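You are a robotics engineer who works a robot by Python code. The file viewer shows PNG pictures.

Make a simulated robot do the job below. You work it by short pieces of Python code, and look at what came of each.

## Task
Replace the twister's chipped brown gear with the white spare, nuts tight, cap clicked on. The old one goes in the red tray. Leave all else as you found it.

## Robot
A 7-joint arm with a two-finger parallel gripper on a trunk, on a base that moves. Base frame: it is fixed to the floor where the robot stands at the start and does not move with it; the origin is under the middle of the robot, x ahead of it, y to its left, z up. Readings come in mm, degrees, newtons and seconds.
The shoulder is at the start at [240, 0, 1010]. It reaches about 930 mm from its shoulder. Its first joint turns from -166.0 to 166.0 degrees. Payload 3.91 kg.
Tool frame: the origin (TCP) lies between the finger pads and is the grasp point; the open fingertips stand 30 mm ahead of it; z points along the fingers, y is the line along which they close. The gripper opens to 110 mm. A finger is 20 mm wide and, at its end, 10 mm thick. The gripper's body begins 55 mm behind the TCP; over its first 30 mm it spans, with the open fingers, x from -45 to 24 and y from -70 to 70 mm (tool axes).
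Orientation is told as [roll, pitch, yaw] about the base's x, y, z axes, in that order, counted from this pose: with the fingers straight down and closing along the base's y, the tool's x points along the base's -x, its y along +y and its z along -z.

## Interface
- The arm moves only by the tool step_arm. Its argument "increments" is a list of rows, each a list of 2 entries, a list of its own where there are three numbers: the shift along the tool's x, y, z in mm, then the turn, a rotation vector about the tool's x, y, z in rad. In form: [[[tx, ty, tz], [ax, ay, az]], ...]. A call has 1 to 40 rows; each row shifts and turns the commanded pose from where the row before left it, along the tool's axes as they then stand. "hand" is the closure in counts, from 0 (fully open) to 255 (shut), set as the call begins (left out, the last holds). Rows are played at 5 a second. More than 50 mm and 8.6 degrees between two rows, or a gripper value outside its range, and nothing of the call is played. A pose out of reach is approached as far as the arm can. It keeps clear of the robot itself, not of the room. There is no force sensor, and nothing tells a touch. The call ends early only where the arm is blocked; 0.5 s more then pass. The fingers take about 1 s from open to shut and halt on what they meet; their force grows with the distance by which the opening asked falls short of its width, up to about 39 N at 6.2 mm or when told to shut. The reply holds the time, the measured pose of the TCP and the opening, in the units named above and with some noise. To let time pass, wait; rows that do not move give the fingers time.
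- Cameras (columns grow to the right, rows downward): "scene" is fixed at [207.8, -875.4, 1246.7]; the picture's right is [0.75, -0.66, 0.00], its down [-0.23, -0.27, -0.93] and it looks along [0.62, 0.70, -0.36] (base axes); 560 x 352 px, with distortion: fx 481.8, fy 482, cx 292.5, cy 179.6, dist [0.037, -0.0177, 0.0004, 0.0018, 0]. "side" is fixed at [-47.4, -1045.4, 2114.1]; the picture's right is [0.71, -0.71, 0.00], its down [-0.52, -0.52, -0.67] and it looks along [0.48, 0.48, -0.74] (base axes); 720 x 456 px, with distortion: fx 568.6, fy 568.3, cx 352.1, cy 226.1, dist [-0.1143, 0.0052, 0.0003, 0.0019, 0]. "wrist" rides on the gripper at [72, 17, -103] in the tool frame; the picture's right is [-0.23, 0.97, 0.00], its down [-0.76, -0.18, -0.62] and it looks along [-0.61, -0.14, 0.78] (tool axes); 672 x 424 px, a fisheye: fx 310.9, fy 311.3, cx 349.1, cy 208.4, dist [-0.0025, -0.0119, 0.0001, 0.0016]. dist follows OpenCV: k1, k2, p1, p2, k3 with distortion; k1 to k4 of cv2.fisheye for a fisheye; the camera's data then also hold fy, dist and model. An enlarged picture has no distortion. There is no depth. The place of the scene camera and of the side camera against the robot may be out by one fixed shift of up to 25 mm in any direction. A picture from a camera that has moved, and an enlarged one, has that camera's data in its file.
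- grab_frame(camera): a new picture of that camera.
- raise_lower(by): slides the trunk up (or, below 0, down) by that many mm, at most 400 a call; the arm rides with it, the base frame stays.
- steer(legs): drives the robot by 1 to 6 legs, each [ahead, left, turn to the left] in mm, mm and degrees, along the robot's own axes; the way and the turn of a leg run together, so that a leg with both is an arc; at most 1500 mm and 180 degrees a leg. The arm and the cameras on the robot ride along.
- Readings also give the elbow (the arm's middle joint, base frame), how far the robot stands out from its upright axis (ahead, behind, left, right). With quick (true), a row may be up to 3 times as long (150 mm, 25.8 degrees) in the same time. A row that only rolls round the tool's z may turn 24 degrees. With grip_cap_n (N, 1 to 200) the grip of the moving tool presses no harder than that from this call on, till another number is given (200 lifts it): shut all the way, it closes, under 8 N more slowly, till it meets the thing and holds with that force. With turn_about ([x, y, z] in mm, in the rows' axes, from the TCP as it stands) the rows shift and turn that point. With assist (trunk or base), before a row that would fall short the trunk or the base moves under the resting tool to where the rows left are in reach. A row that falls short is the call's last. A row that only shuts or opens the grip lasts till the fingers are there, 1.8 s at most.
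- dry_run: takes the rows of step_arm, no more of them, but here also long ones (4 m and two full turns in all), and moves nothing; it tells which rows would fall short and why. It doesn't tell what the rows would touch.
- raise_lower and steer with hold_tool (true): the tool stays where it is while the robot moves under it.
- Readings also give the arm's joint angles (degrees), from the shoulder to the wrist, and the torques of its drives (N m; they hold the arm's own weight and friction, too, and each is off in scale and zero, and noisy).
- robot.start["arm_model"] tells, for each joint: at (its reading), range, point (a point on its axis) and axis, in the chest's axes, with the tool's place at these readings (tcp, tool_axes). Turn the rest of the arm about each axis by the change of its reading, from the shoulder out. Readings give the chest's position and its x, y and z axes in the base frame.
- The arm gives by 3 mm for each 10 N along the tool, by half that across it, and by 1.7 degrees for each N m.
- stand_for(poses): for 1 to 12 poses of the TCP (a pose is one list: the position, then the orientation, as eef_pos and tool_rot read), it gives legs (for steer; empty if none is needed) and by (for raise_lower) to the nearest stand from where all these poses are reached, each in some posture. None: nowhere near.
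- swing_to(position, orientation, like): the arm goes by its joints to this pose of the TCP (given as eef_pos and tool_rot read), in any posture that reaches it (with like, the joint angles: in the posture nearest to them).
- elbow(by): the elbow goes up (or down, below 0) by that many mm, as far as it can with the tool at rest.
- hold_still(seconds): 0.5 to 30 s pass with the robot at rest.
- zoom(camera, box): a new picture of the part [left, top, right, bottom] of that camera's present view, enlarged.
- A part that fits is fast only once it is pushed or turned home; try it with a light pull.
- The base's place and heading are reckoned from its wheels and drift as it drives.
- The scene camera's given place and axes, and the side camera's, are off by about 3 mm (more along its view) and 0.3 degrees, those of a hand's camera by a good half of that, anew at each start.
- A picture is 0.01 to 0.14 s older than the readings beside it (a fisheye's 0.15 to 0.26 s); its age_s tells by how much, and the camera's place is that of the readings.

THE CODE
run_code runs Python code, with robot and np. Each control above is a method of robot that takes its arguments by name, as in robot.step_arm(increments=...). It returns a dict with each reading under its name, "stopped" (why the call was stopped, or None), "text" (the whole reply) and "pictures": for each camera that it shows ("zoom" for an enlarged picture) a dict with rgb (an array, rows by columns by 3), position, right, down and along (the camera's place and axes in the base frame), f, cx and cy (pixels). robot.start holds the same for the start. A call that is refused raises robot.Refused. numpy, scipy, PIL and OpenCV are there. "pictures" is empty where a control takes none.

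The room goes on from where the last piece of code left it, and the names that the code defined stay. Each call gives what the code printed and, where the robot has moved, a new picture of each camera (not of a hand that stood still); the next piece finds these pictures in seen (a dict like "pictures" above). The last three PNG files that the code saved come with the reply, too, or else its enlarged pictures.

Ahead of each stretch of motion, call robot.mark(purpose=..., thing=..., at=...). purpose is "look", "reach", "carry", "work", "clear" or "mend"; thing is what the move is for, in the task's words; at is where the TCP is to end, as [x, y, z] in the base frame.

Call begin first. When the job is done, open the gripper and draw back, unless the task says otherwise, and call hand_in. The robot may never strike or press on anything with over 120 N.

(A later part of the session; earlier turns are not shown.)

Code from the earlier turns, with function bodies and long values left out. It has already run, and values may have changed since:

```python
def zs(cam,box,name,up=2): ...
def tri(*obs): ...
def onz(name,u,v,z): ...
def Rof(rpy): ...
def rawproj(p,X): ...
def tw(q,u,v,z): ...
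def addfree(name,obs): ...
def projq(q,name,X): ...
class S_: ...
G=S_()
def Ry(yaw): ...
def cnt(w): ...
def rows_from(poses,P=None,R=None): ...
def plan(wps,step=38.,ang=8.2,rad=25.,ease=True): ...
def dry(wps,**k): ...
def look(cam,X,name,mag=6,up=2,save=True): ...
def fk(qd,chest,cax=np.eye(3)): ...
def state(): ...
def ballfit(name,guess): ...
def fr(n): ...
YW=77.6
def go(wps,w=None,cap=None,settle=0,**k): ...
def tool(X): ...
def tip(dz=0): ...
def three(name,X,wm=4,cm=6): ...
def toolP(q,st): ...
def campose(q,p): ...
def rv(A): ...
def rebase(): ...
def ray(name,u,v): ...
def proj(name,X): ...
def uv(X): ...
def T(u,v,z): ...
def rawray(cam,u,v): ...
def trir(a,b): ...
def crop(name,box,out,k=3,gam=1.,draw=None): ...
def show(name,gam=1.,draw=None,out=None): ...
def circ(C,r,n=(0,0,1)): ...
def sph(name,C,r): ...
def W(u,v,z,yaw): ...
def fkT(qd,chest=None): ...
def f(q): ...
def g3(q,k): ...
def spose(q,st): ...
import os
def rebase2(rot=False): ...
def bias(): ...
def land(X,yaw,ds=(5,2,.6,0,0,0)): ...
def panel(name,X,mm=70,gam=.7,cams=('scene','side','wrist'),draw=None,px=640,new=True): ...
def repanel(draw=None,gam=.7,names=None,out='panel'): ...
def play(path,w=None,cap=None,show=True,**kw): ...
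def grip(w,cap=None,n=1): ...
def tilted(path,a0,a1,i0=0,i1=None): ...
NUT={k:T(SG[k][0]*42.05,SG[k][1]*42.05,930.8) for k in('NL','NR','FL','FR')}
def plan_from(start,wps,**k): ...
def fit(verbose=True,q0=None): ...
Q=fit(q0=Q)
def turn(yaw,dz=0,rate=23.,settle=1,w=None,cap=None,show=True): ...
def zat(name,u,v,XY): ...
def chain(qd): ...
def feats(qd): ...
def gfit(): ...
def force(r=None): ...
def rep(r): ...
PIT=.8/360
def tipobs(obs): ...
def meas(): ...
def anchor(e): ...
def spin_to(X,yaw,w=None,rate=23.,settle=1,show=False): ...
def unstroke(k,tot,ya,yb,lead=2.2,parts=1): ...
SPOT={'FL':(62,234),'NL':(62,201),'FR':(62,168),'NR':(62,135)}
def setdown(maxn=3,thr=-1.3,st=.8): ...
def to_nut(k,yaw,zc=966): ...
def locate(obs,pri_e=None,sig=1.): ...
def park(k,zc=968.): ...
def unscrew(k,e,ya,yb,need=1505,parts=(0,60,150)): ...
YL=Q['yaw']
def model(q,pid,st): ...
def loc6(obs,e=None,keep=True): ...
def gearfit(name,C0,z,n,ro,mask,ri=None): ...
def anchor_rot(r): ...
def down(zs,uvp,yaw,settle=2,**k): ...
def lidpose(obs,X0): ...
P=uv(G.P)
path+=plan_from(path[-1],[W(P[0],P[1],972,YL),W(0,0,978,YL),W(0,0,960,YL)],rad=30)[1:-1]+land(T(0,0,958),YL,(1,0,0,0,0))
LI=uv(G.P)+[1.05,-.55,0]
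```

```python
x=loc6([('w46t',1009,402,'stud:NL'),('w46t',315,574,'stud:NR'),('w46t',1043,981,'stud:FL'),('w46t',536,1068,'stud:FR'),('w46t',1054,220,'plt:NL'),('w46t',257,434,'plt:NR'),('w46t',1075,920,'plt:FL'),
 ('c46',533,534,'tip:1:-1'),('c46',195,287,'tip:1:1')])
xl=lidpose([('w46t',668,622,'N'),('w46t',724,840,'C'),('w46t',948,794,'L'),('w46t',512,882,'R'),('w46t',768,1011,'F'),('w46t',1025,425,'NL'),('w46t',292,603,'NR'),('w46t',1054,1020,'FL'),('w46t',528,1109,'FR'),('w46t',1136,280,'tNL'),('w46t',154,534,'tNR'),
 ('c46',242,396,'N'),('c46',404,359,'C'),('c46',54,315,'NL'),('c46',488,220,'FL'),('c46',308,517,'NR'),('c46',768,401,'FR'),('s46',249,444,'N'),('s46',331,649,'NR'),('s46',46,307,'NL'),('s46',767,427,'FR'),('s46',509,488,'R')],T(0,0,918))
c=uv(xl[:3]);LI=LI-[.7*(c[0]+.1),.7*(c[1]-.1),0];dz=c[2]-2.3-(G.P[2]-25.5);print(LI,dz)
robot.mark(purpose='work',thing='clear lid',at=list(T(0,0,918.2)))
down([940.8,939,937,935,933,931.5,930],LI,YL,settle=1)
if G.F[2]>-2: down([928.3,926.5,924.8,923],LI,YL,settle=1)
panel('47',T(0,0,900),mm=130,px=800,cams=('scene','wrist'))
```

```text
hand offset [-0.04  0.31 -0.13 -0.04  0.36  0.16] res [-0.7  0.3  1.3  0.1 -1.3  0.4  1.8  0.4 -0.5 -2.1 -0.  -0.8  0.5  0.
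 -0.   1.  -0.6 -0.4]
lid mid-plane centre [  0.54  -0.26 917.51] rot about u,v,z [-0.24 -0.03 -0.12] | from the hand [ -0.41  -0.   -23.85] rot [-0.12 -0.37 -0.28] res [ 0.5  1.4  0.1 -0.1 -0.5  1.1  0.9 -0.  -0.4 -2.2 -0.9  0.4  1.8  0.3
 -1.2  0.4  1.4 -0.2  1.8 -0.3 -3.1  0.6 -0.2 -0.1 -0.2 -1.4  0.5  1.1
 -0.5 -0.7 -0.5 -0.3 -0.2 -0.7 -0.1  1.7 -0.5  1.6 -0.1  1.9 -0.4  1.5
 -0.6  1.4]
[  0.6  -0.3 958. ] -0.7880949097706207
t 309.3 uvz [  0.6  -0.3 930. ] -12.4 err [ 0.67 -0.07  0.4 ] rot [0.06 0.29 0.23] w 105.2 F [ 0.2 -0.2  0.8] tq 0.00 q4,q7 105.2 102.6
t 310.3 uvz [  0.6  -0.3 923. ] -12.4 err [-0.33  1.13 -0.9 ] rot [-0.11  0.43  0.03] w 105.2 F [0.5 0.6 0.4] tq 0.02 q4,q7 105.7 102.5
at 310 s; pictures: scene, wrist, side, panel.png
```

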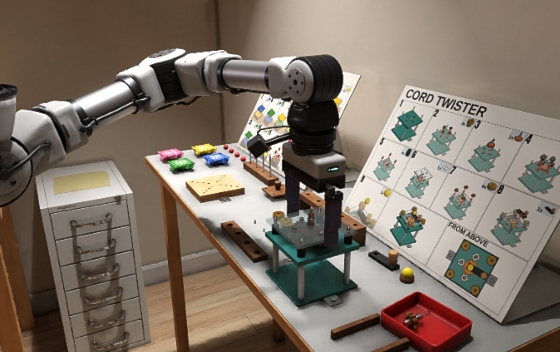

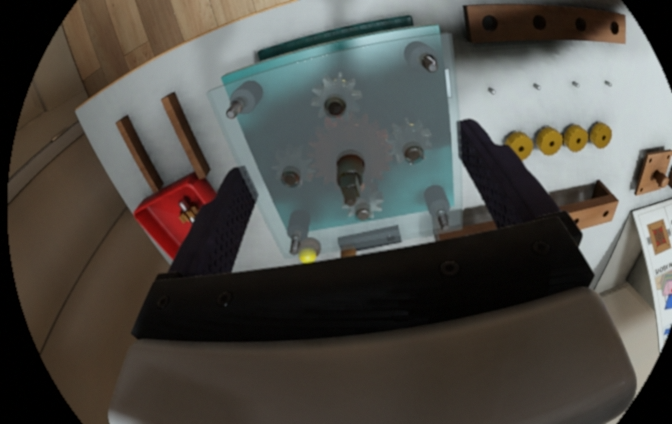

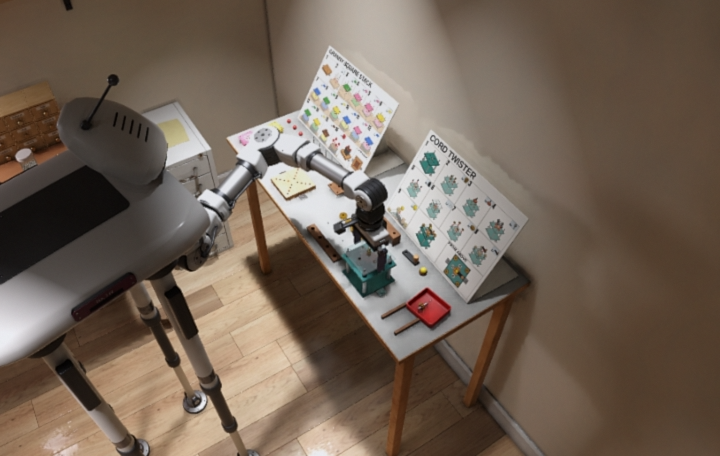

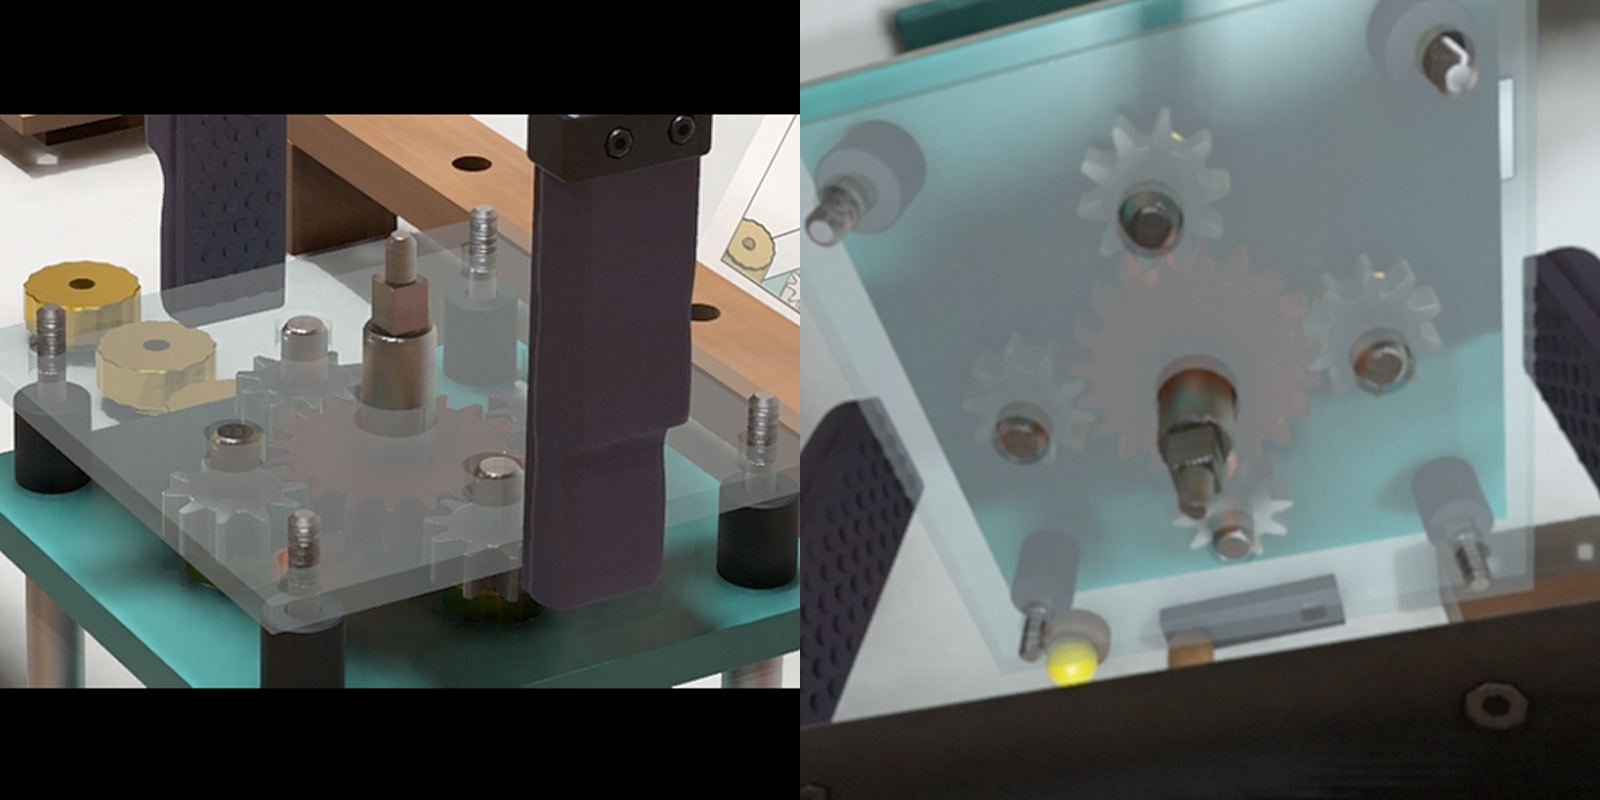

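```python
down([921.5,920,919,918.5],LI,YL,settle=1)
setdown(2,thr=-1.0,st=.8)
robot.mark(purpose='clear',thing='clear lid',at=list(T(0,0,970)))
grip(110,cap=200)
anchor(x[:3]*.7);anchor_rot([-.04,.3,.15])
def pick_path(k,zc=970):
    u,v=SPOT[k];P=G.P.copy();y0=G.yaw;X=T(u,v,832.8)
    robot.mark(purpose='reach',thing='nut',at=list(X))
    p1=[np.r_[P+[0,0,d],y0] for d in (2,7,16)]
    p2=plan_from(p1[-1],[(P[0],P[1],zc,y0+.08*(YW-y0)),W(u,v,zc-10,YW),W(u,v,843,YW)],rad=26)[:-1]+land(X,YW,(4.5,1.6,.4,0,0,0))
    return p1,p2
p1,p2=pick_path('NR',975)
play(p1+p2[:2],show=False);play(p2[2:],w=34);print(meas())
panel('48',G.P-[0,0,25],mm=60,cams=('side','wrist'));os.rename('panel.png','p0.png')
look('scene',T(0,0,895),'c48t',mag=5.4)
```

```text
t 311.4 uvz [  0.6  -0.3 918.5] -12.4 err [-0.43  1.53  0.2 ] rot [-0.03  0.31  0.23] w 105.2 F [ 0.1 -0.7 -1.4] tq -0.03 q4,q7 105.9 102.3
t 312.0 uvz [  0.6  -0.3 918.5] -12.4 err [-0.53  0.13  0.1 ] rot [-0.03  0.31  0.23] w 110.1 F [ 0.2 -0.1 -0.2] tq 0.00 q4,q7 105.9 102.3
t 317.5 uvz [ 62.  135.  832.8] 77.6 err [0.89 0.32 0.1 ] rot [-0.22 -0.05 -0.3 ] w 33.9 F [-0.1  0.1  0.6] tq 0.00 q4,q7 104.2 31.8
[ 0.79 -0.5   0.  ]
at 318 s; pictures: scene, wrist, side, p0.png, c48t.png
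```

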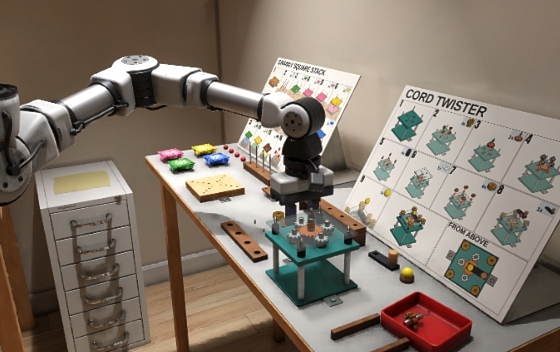

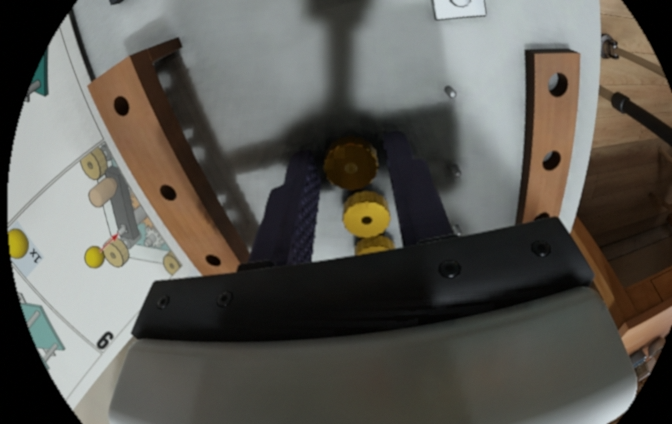

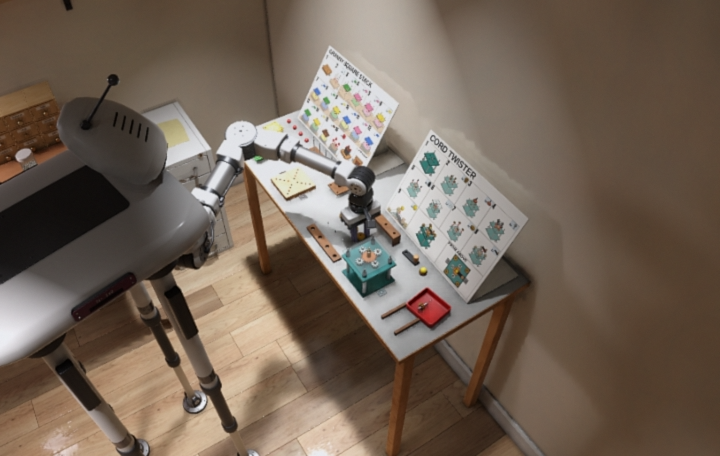

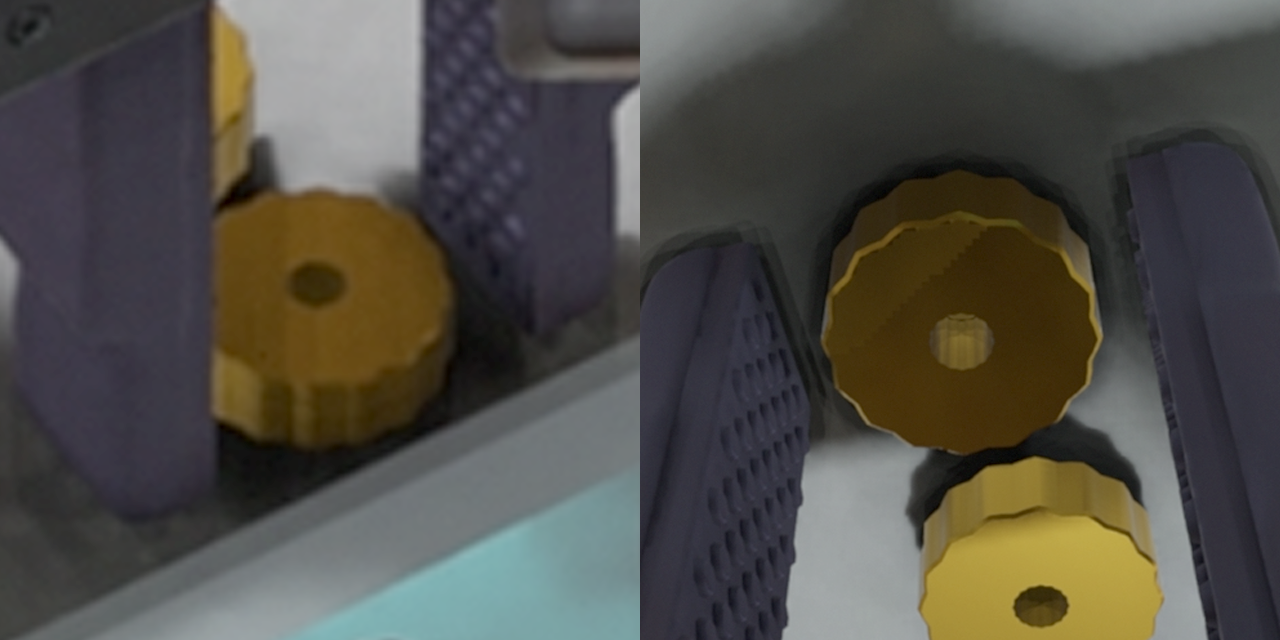

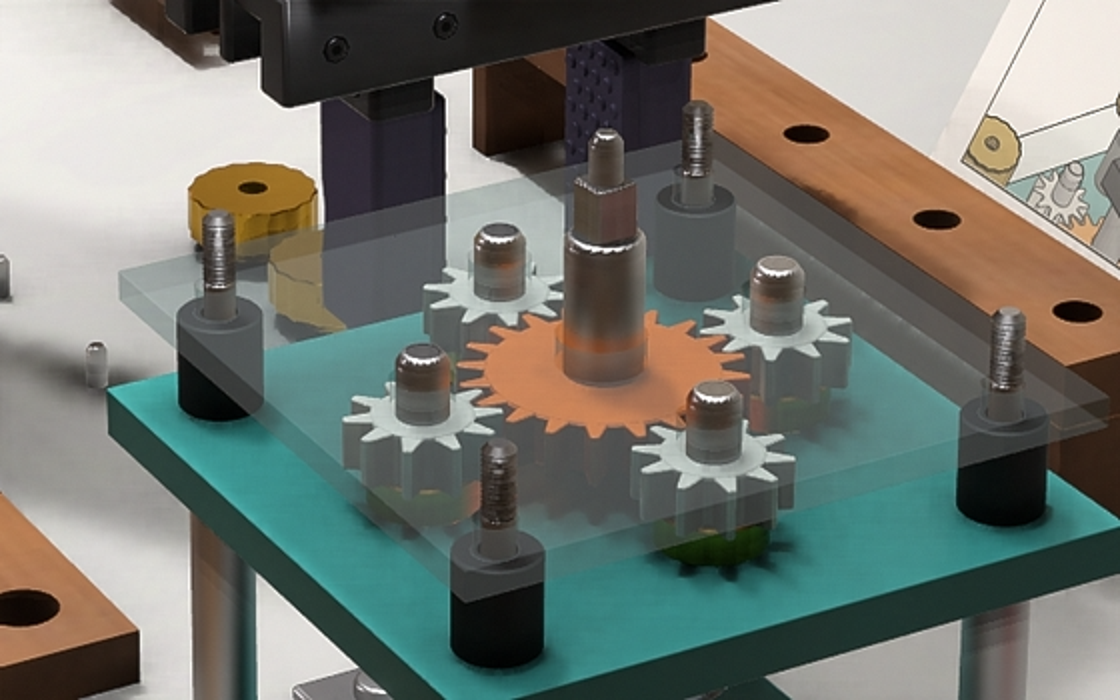

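```python
print(state())
print(G.P, uv(G.P), G.yaw, G.e, G.r)
```

```text
49
[ 777.92 -246.72  832.8 ] [ 62.  135.  832.8] 77.6 [0.89 0.32 0.1 ] {'stopped': None, 'text': "time_s: 317.5\neef_pos: [777.7, -244.6, 832.9]\ntool_rot: [-0.1, 0.2, 77.3]\ngrip_width: 33.9\njoint angles: [-32.2, 101.2, 94.8, 104.2, 80.2, 82.5, 31.8]\njoint torques: [-0.5, 15.22, -9.07, -0.97, -0.02, 0.11, 0.01]\nelbow: [628.5, 84.6, 1077.9]\njoints allow a turn about the tool's z of: [140.0, -210.0]\ntrunk travel left (down, up): [-526.0, 156.0]\nrobot x, y, heading: [71.1, -74.4, -0.1]\nstands out: [768.0, 340.0, 340.0, 340.0]\nchest position: [208.2, -75.4, 1010.0]\nchest axes: [[1.0, -0.0011, 0.0], [0.0011, 1.0, 0.0], [0.0, 0.0, 1.0]]", 'time_s': 317.5, 'eef_pos': [777.7, -244.6, 832.9], 'tool_rot': [-0.1, 0.2, 77.3], 'grip_width': 33.9, 'joint angles': [-32.2, 101.2, 94.8, 104.2, 80.2, 82.5, 31.8], 'joint torques': [-0.5, 15.22, -9.07, -0.97, -0.02, 0.11, 0.01], 'elbow': [628.5, 84.6, 1077.9], "joints allow a turn about the tool's z of": [140.0, -210.0], 'trunk travel left (down, up)': [-526.0, 156.0], 'robot x, y, heading': [71.1, -74.4, -0.1], 'stands out': [768.0, 340.0, 340.0, 340.0], 'chest position': [208.2, -75.4, 1010.0], 'chest axes': [[1.0, -0.0011, 0.0], [0.0011, 1.0, 0.0], [0.0, 0.0, 1.0]], 'pictures': {}}
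at 318 s; pictures: none, as the robot has not moved
```

```python
print(NUT,SPOT,PIT)
panel('49',G.P-[0,0,25],mm=70)
print(uv(G.P+meas()))
```

```text
{'NL': array([ 656.25, -315.16,  930.8 ]), 'NR': array([ 638.2, -397.3,  930.8]), 'FL': array([ 738.39, -333.21,  930.8 ]), 'FR': array([ 720.34, -415.35,  930.8 ])} {'FL': (62, 234), 'NL': (62, 201), 'FR': (62, 168), 'NR': (62, 135)} 0.0022222222222222222
[ 62.88 134.68 832.8 ]
at 318 s; pictures: panel.png
```

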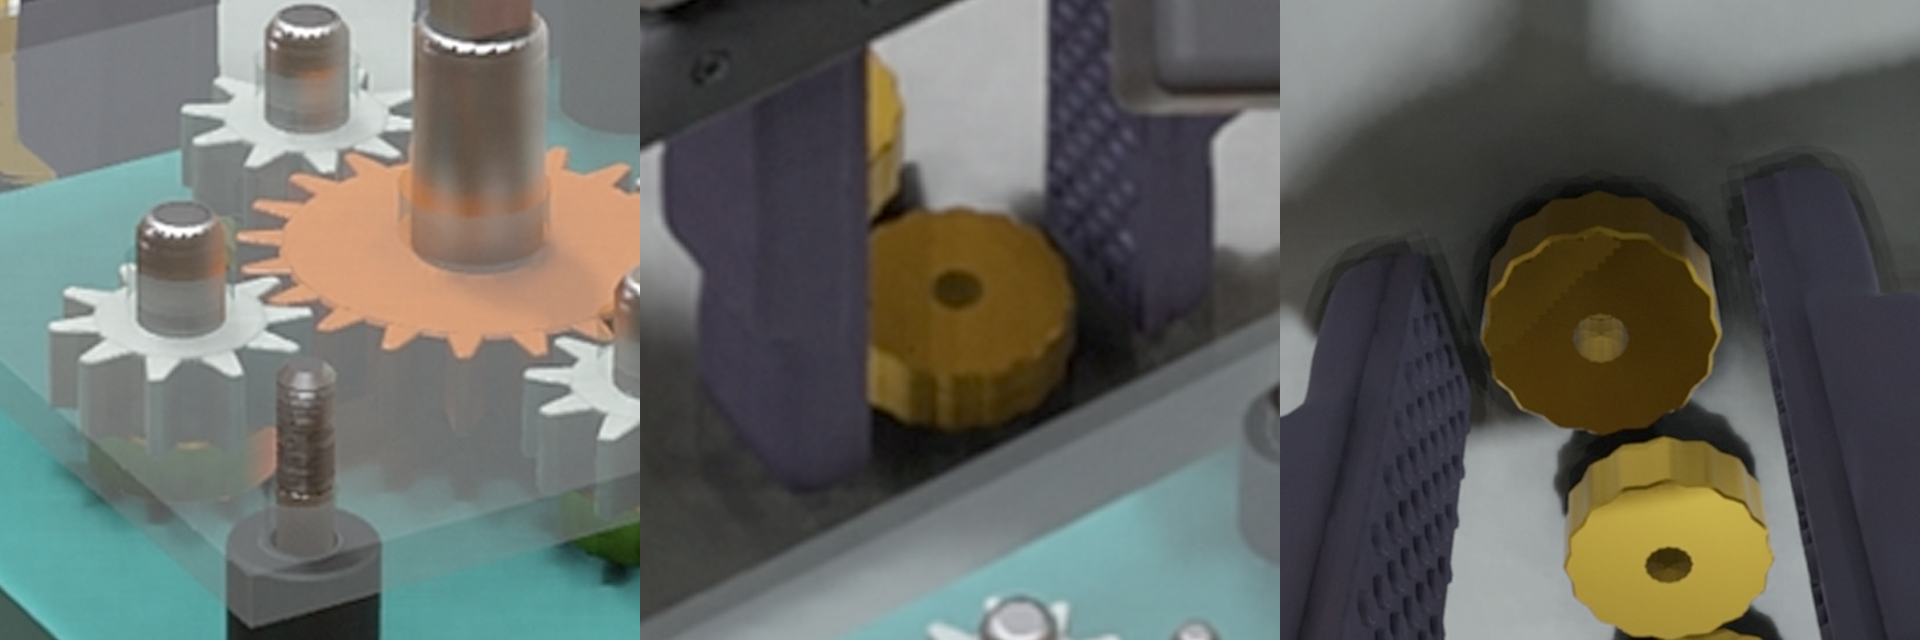

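```python
robot.mark(purpose='reach',thing='nut',at=list(G.P))
grip(0,cap=200)
def carry_nut(k,yaw,zc=972.,zh=944.):
    X=np.r_[NUT[k][:2],zh];robot.mark(purpose='carry',thing='nut',at=list(NUT[k]+[0,0,3.3]))
    P=G.P.copy();y0=G.yaw
    path=[np.r_[P+[0,0,d],y0] for d in (2,7,18)]
    path+=plan_from(path[-1],[(P[0],P[1],900,y0+.1*(yaw-y0)),(P[0],P[1],zc,y0+.3*(yaw-y0)),(X[0],X[1],zc,y0+.92*(yaw-y0)),(X[0],X[1],zh+6,yaw)],rad=20)[:-1]+land(X,yaw,(2.5,.6,0,0,0))
    return path
p=carry_nut('NR',226)
print(len(p));print(np.array([np.r_[uv(x[:3]),x[3]] for x in p]).round(1))
panel('50',G.P-[0,0,25],mm=60)
```

```text
t 318.3 uvz [ 62.  135.  832.8] 77.6 err [0.89 0.32 0.1 ] rot [-0.22 -0.05 -0.3 ] w 23.2 F [-0.1  0.2  0.6] tq 0.00 q4,q7 104.2 31.8
28
[[ 62.  135.  834.8  77.6]
 [ 62.  135.  839.8  77.6]
 [ 62.  135.  850.8  77.6]
 [ 62.  135.  860.3  80.5]
 [ 62.  135.  879.2  86.2]
 [ 62.  135.  903.6  94.3]
 [ 62.  135.  924.3 102.4]
 [ 62.  135.  944.  110.6]
 [ 61.1 133.5 961.9 118.7]
 [ 56.1 124.9 970.8 126.9]
 [ 47.4 110.2 972.  135. ]
 [ 38.2  94.5 972.  143.2]
 [ 29.   78.8 972.  151.3]
 [ 19.8  63.1 972.  159.5]
 [ 10.6  47.4 972.  167.6]
 [  1.4  31.8 972.  175.7]
 [ -7.8  16.1 972.  183.9]
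 [-17.1   0.4 972.  192. ]
 [-26.3 -15.3 972.  200.2]
 [-35.2 -30.6 971.6 208.3]
 [-41.4 -41.  966.5 216.5]
 [-42.  -42.1 957.1 222.2]
 [-42.  -42.1 951.8 225. ]
 [-42.  -42.1 946.5 226. ]
 [-42.  -42.1 944.6 226. ]
 [-42.  -42.1 944.  226. ]
 [-42.  -42.1 944.  226. ]
 [-42.  -42.1 944.  226. ]]
at 318 s; pictures: scene, wrist, side, panel.png
```

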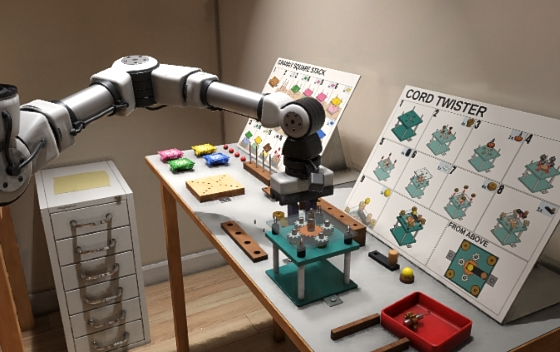

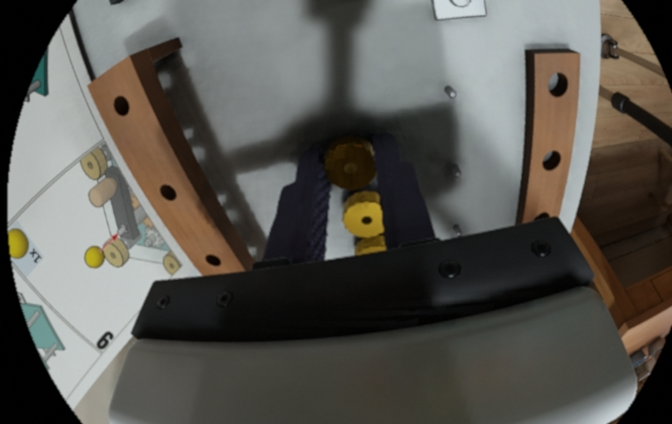

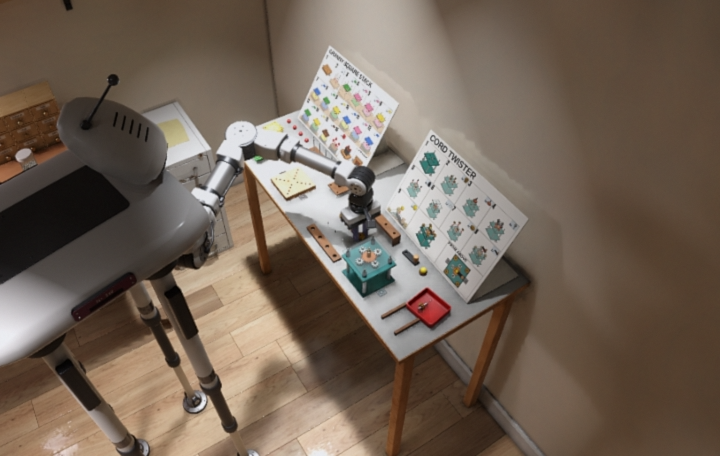

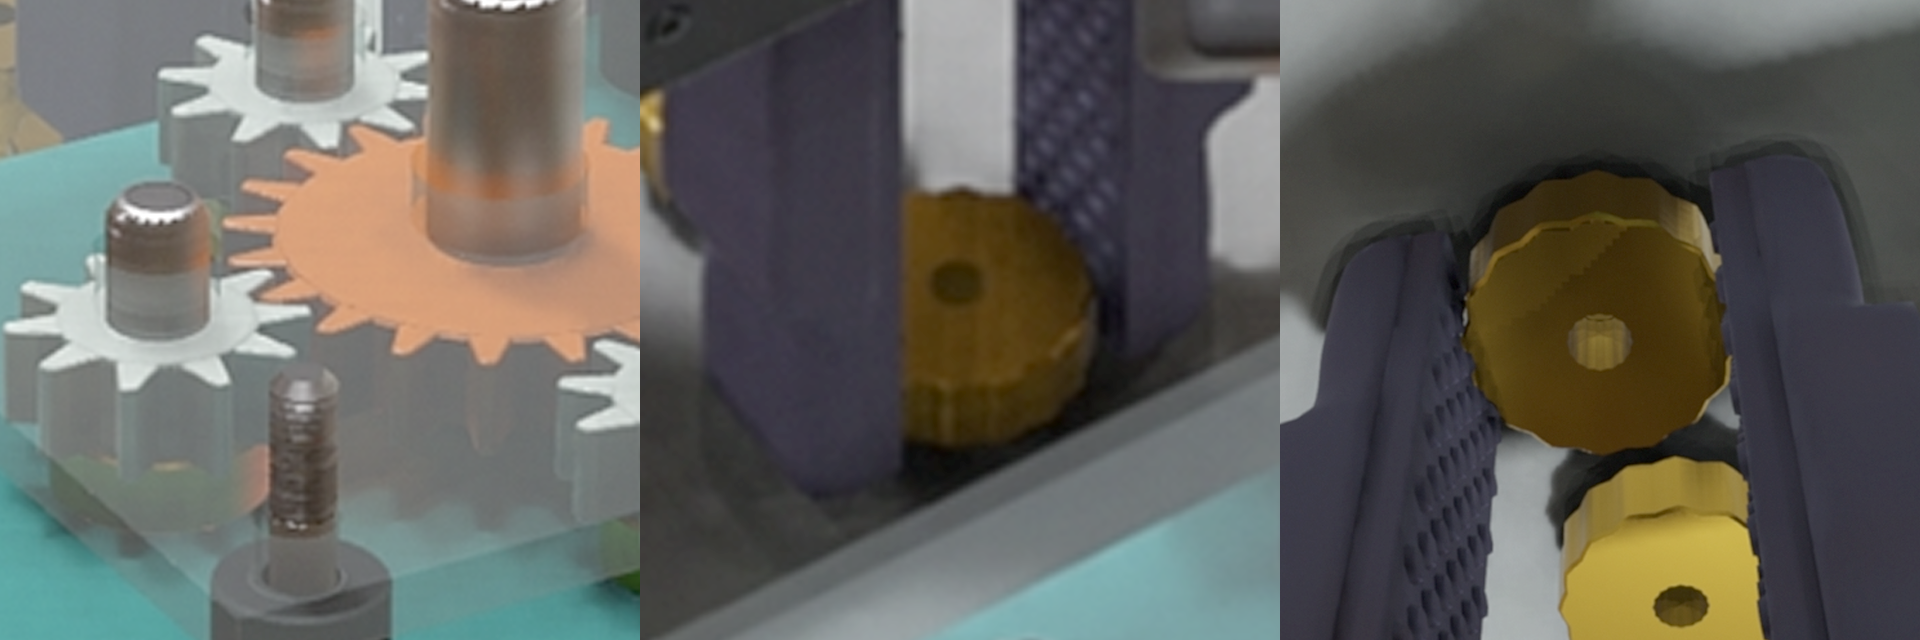

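```python
play(p)
print(meas())
panel('51',np.r_[NUT['NR'][:2],914],mm=60,draw=[([np.r_[NUT['NR'][:2],908.5]],(255,0,0)),([G.P-[0,0,20.2]],(0,255,0))])
```

```text
t 324.3 uvz [-42.03 -42.13 944.  ] 226.0 err [-0.29 -1.4  -0.1 ] rot [-0.07 -0.21 -0.1 ] w 23.2 F [-0.3 -0.2  0.7] tq 0.04 q4,q7 108.3 -142.2
[ 0.04 -0.53 -0.01]
at 324 s; pictures: scene, wrist, side, panel.png
```

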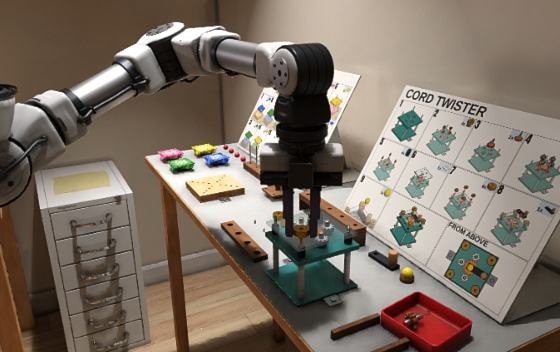

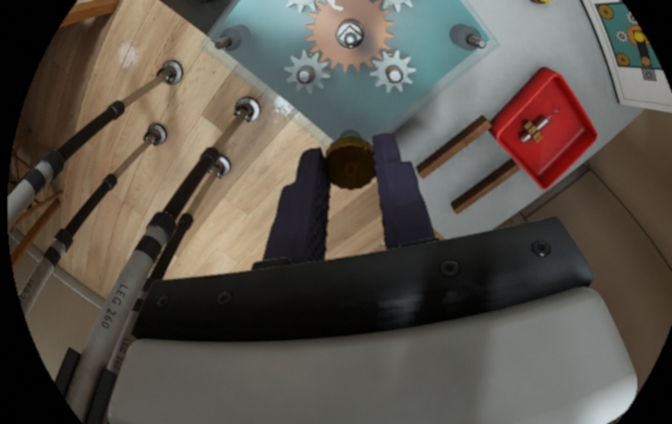

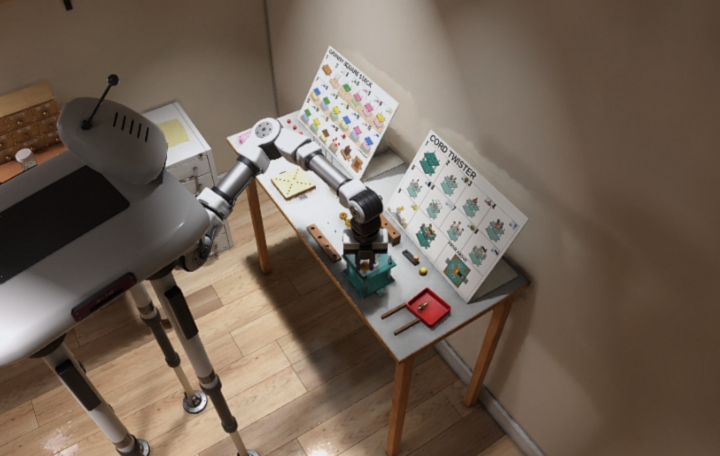

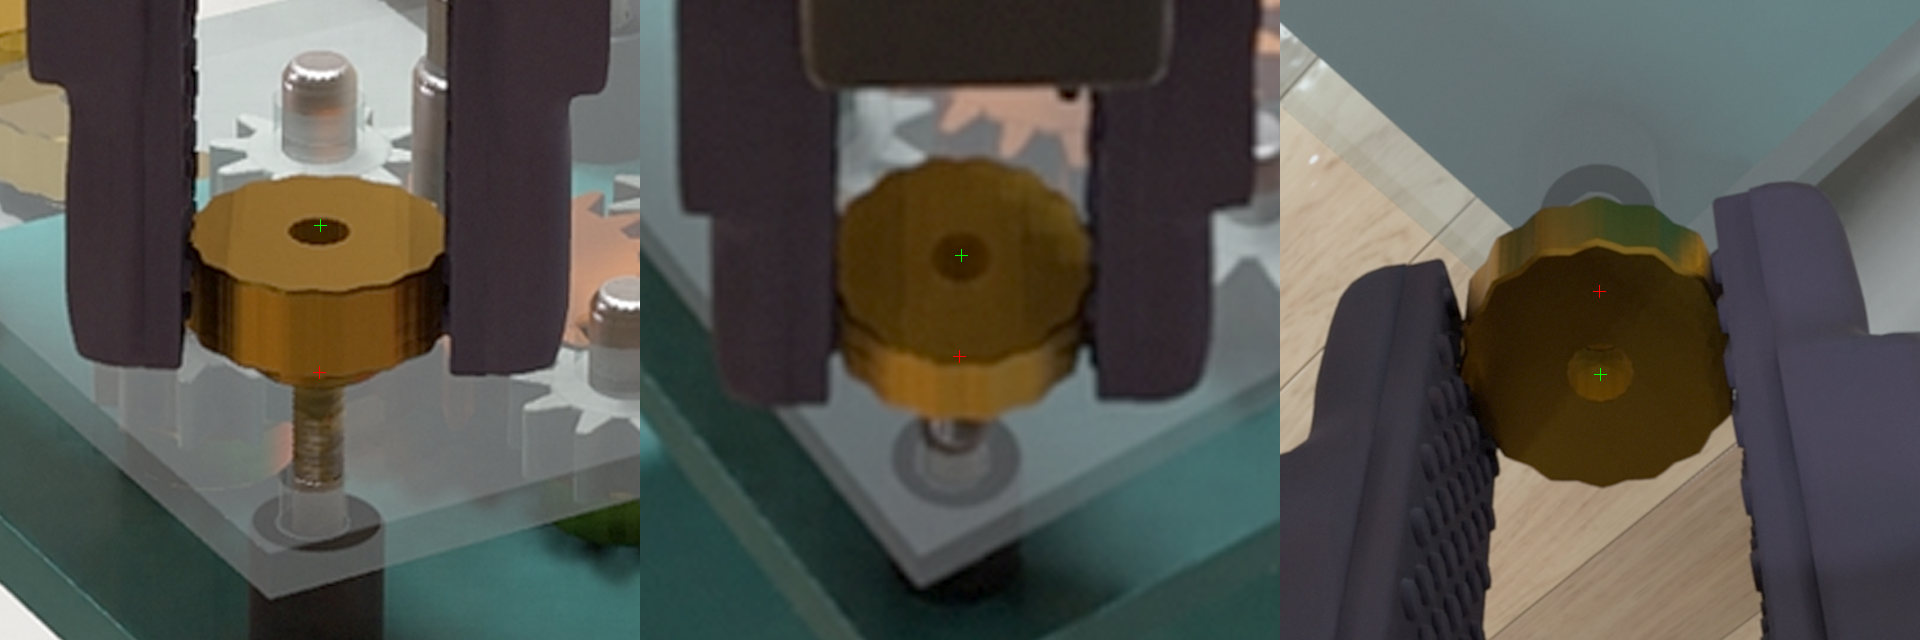

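```python
def nutpos(n,k,c,s):
    X,res=tri(('c'+n,*c),('s'+n,s[0]-640,s[1]))
    d=X-np.r_[NUT[k][:2],0];print('hole',X,res,'off stud',d[:2],'tool z',G.P[2]-X[2])
    print(' z if on axis', zat('c'+n,*c,NUT[k]),zat('s'+n,s[0]-640,s[1],NUT[k]))
    return X
X=nutpos('51','NR',(318.7,231),(961,257.5))
print(model(Q,'stud:NR',G.n),NUT['NR'])
print(proj('c51',np.r_[NUT['NR'][:2],897.3]),proj('s51',np.r_[NUT['NR'][:2],897.3]),proj('s51',np.r_[NUT['NR'][:2],892.7]))
```

```text
hole [ 638.32 -397.07  923.1 ] [0.1, 0.1] off stud [0.12 0.23] tool z 20.902318198462467
 z if on axis (np.float64(923.21), 0.15) (np.float64(923.43), 0.0)
[ 638.16 -397.25  908.47] [ 638.2 -397.3  930.8]
[318.5  477.76] [317.  428.7] [316.31 458.47]
at 324 s; pictures: none, as the robot has not moved
```

```python
k='NR';anchor(np.array([.1,.2,-.55]))
robot.mark(purpose='carry',thing='nut',at=list(NUT[k]+[0,0,3.3]))
play([np.r_[NUT[k][:2],z,G.yaw] for z in (942.5,941.3,940,938.3,936.5,935,934.1,934.1,934.1)])
panel('52',np.r_[NUT['NR'][:2],908],mm=60,draw=[([np.r_[NUT['NR'][:2],913.8]],(255,0,0))])
```

```text
t 326.1 uvz [-42.03 -42.13 934.1 ] 226.0 err [ 1.21  0.6  -0.6 ] rot [-0.14 -0.14 -0.1 ] w 23.2 F [-0.8  1.2  0.1] tq 0.03 q4,q7 108.9 -142.5
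at 326 s; pictures: scene, wrist, side, panel.png
```

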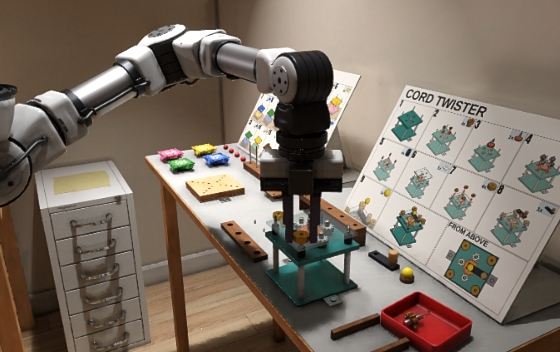

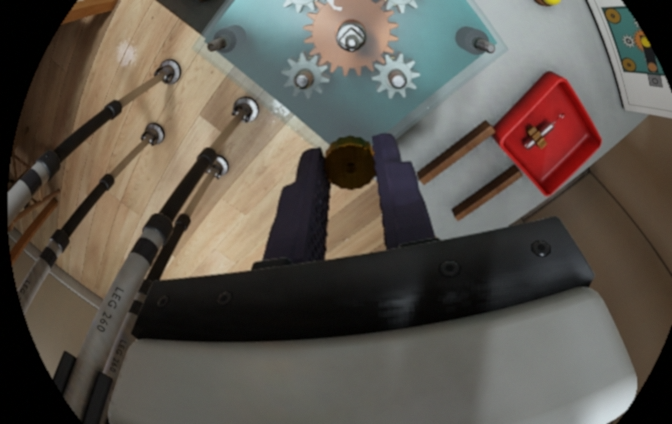

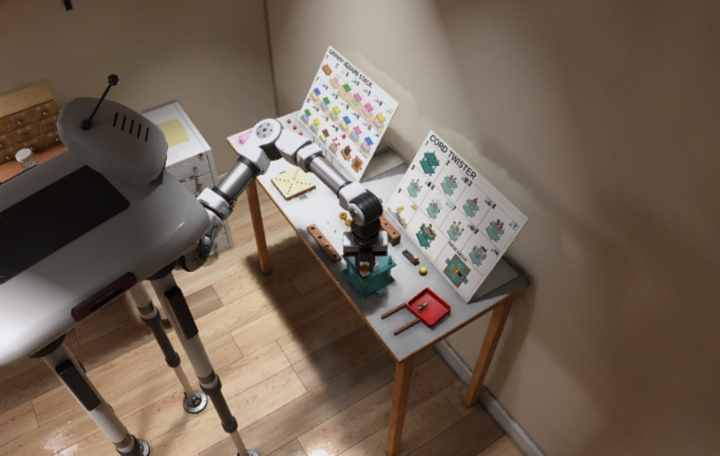

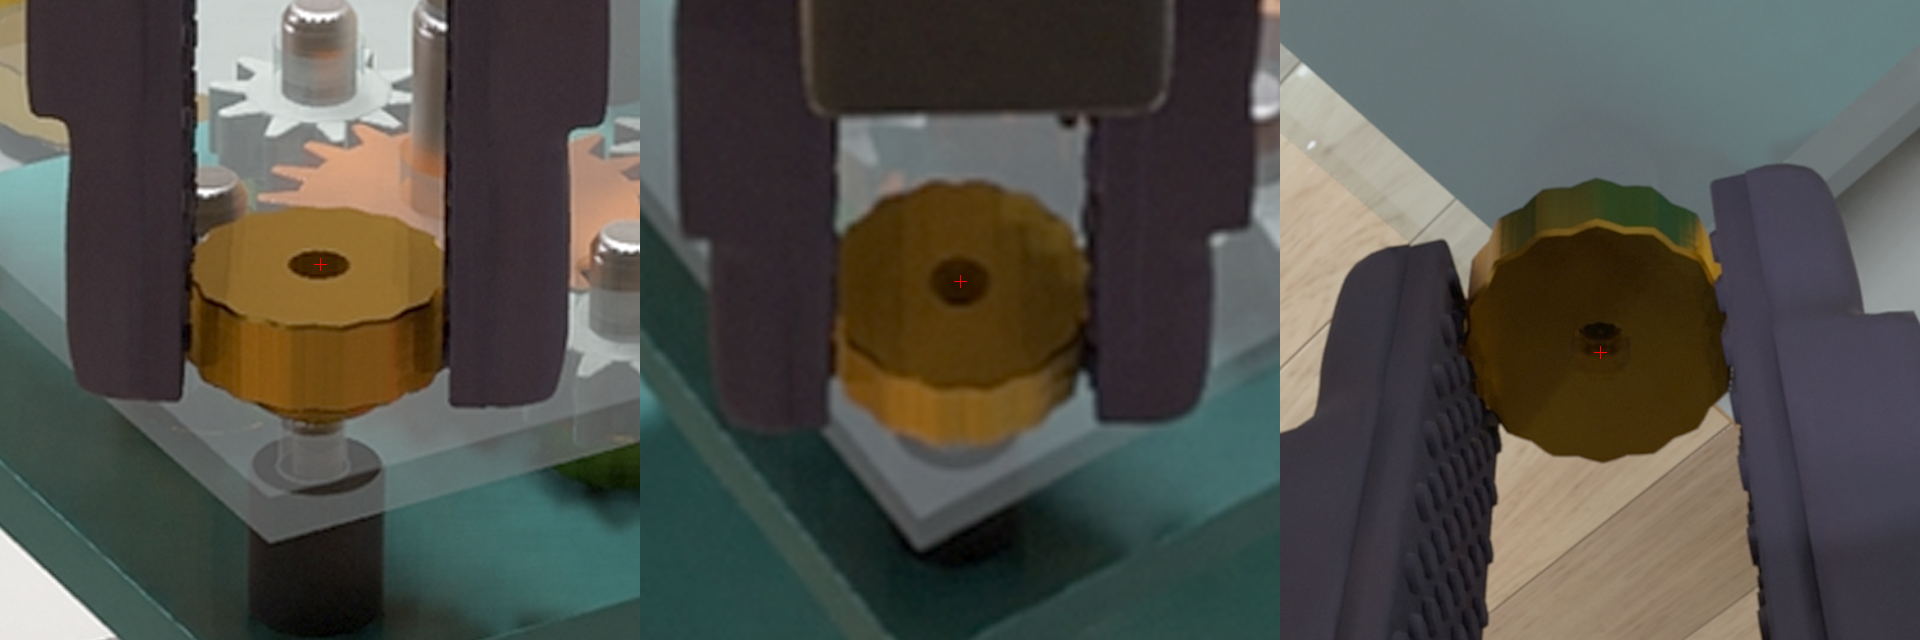

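```python
def stroke(yaw,lead=0.,rate=23.,settle=1,show=True):
    d=yaw-G.yaw;L=abs(d)/rate
    wts=np.r_[.3,.65,np.ones(max(0,int(np.ceil(L-1.9)))),.65,.3] if L>1 else np.array([.6,.4])
    t=np.cumsum(wts)/wts.sum()
    path=[np.r_[G.P+[0,0,d*PIT*x-lead*min(1,(i+1)/2)],G.yaw+d*x] for i,x in enumerate(t)];path+=[path[-1]]*settle
    return play(path,show=show)
robot.mark(purpose='work',thing='nut',at=list(NUT[k]))
stroke(-78,lead=1.2,settle=2);TOT=304
panel('53',np.r_[NUT['NR'][:2],908],mm=60,draw=[([np.r_[NUT['NR'][:2],913.8-TOT*PIT]],(255,0,0))])
```

```text
t 329.8 uvz [-42.03 -42.13 932.22] -78.0 err [1.01 0.5  2.38] rot [-0.15 -0.24 -0.4 ] w 23.2 F [-3.   2.3 -0.1] tq 0.07 q4,q7 109.1 158.3
at 330 s; pictures: scene, wrist, side, panel.png
```

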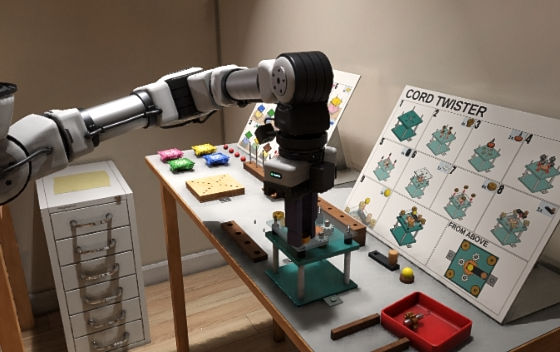

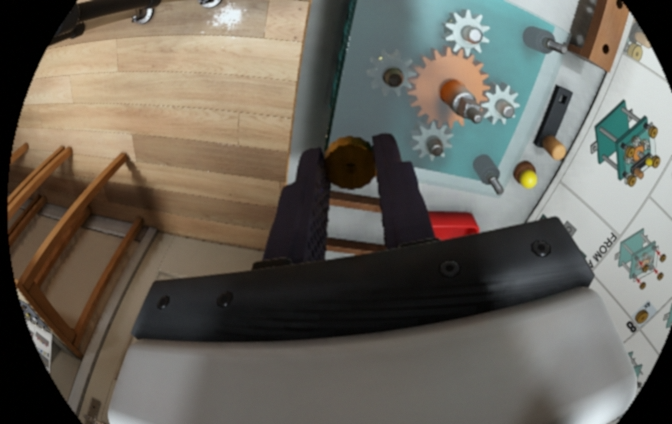

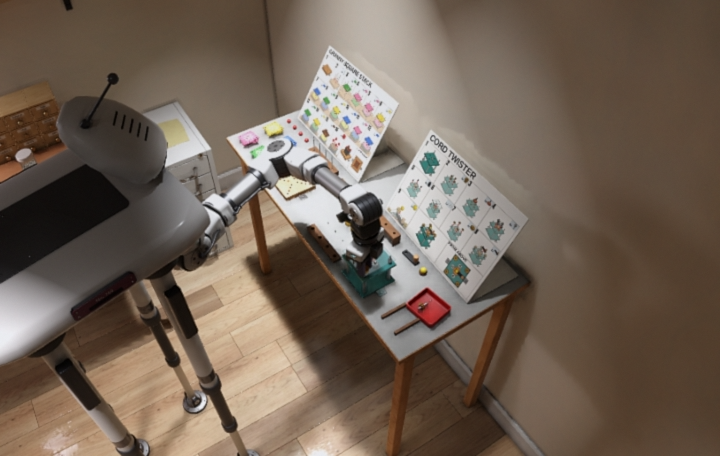

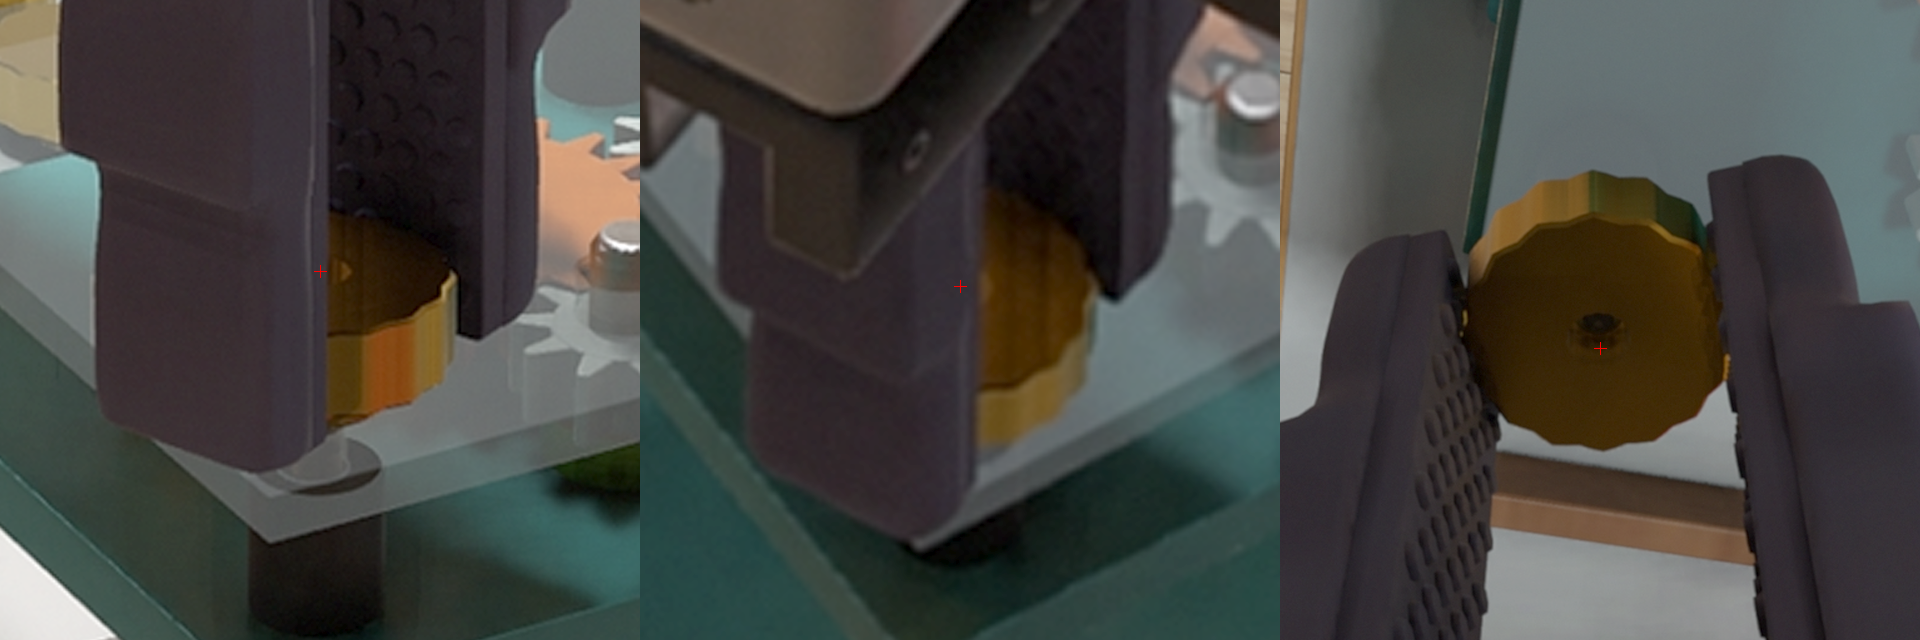

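```python
def regrip(k,ya,tot):
    play([G.last],w=31,show=False)
    spin_to(NUT[k]+[0,0,max(0,3.3-tot*PIT)],ya,settle=0);e2=meas();anchor(e2*[.1,.1,.2]);print('  free err',e2)
    play([G.last],w=0,show=False)
for i in range(3):
    regrip(k,242,TOT)
    stroke(-78,settle=0);TOT+=320
    if abs(G.tq)>.15: break
print(TOT)
panel('54',np.r_[NUT['NR'][:2],908],mm=60,draw=[([np.r_[NUT['NR'][:2],913.8-TOT*PIT]],(255,0,0))])
```

```text
free err [-0.42  0.49  0.87]
t 339.0 uvz [-42.09 -42.09 932.89] -78.0 err [-0.25  0.15  1.21] rot [-0.37 -0.18 -0.5 ] w 23.6 F [-1.8  2.7 -0.1] tq 0.07 q4,q7 109.3 158.7
  free err [-0.22  0.33  2.3 ]
t 348.3 uvz [-42.06 -42.1  932.46] -78.0 err [-0.17  0.16  1.64] rot [-0.12  0.08 -0.4 ] w 23.6 F [-2.3  2.2  3.1] tq -0.02 q4,q7 109.1 158.7
  free err [-0.66  0.38  2.16]
t 357.6 uvz [-42.11 -42.1  931.72] -78.0 err [0.68 0.26 2.68] rot [-0.1  -0.02 -0.3 ] w 23.1 F [-1.  -1.9  3.1] tq 0.03 q4,q7 109.0 158.2
1264
at 358 s; pictures: scene, wrist, side, panel.png
```

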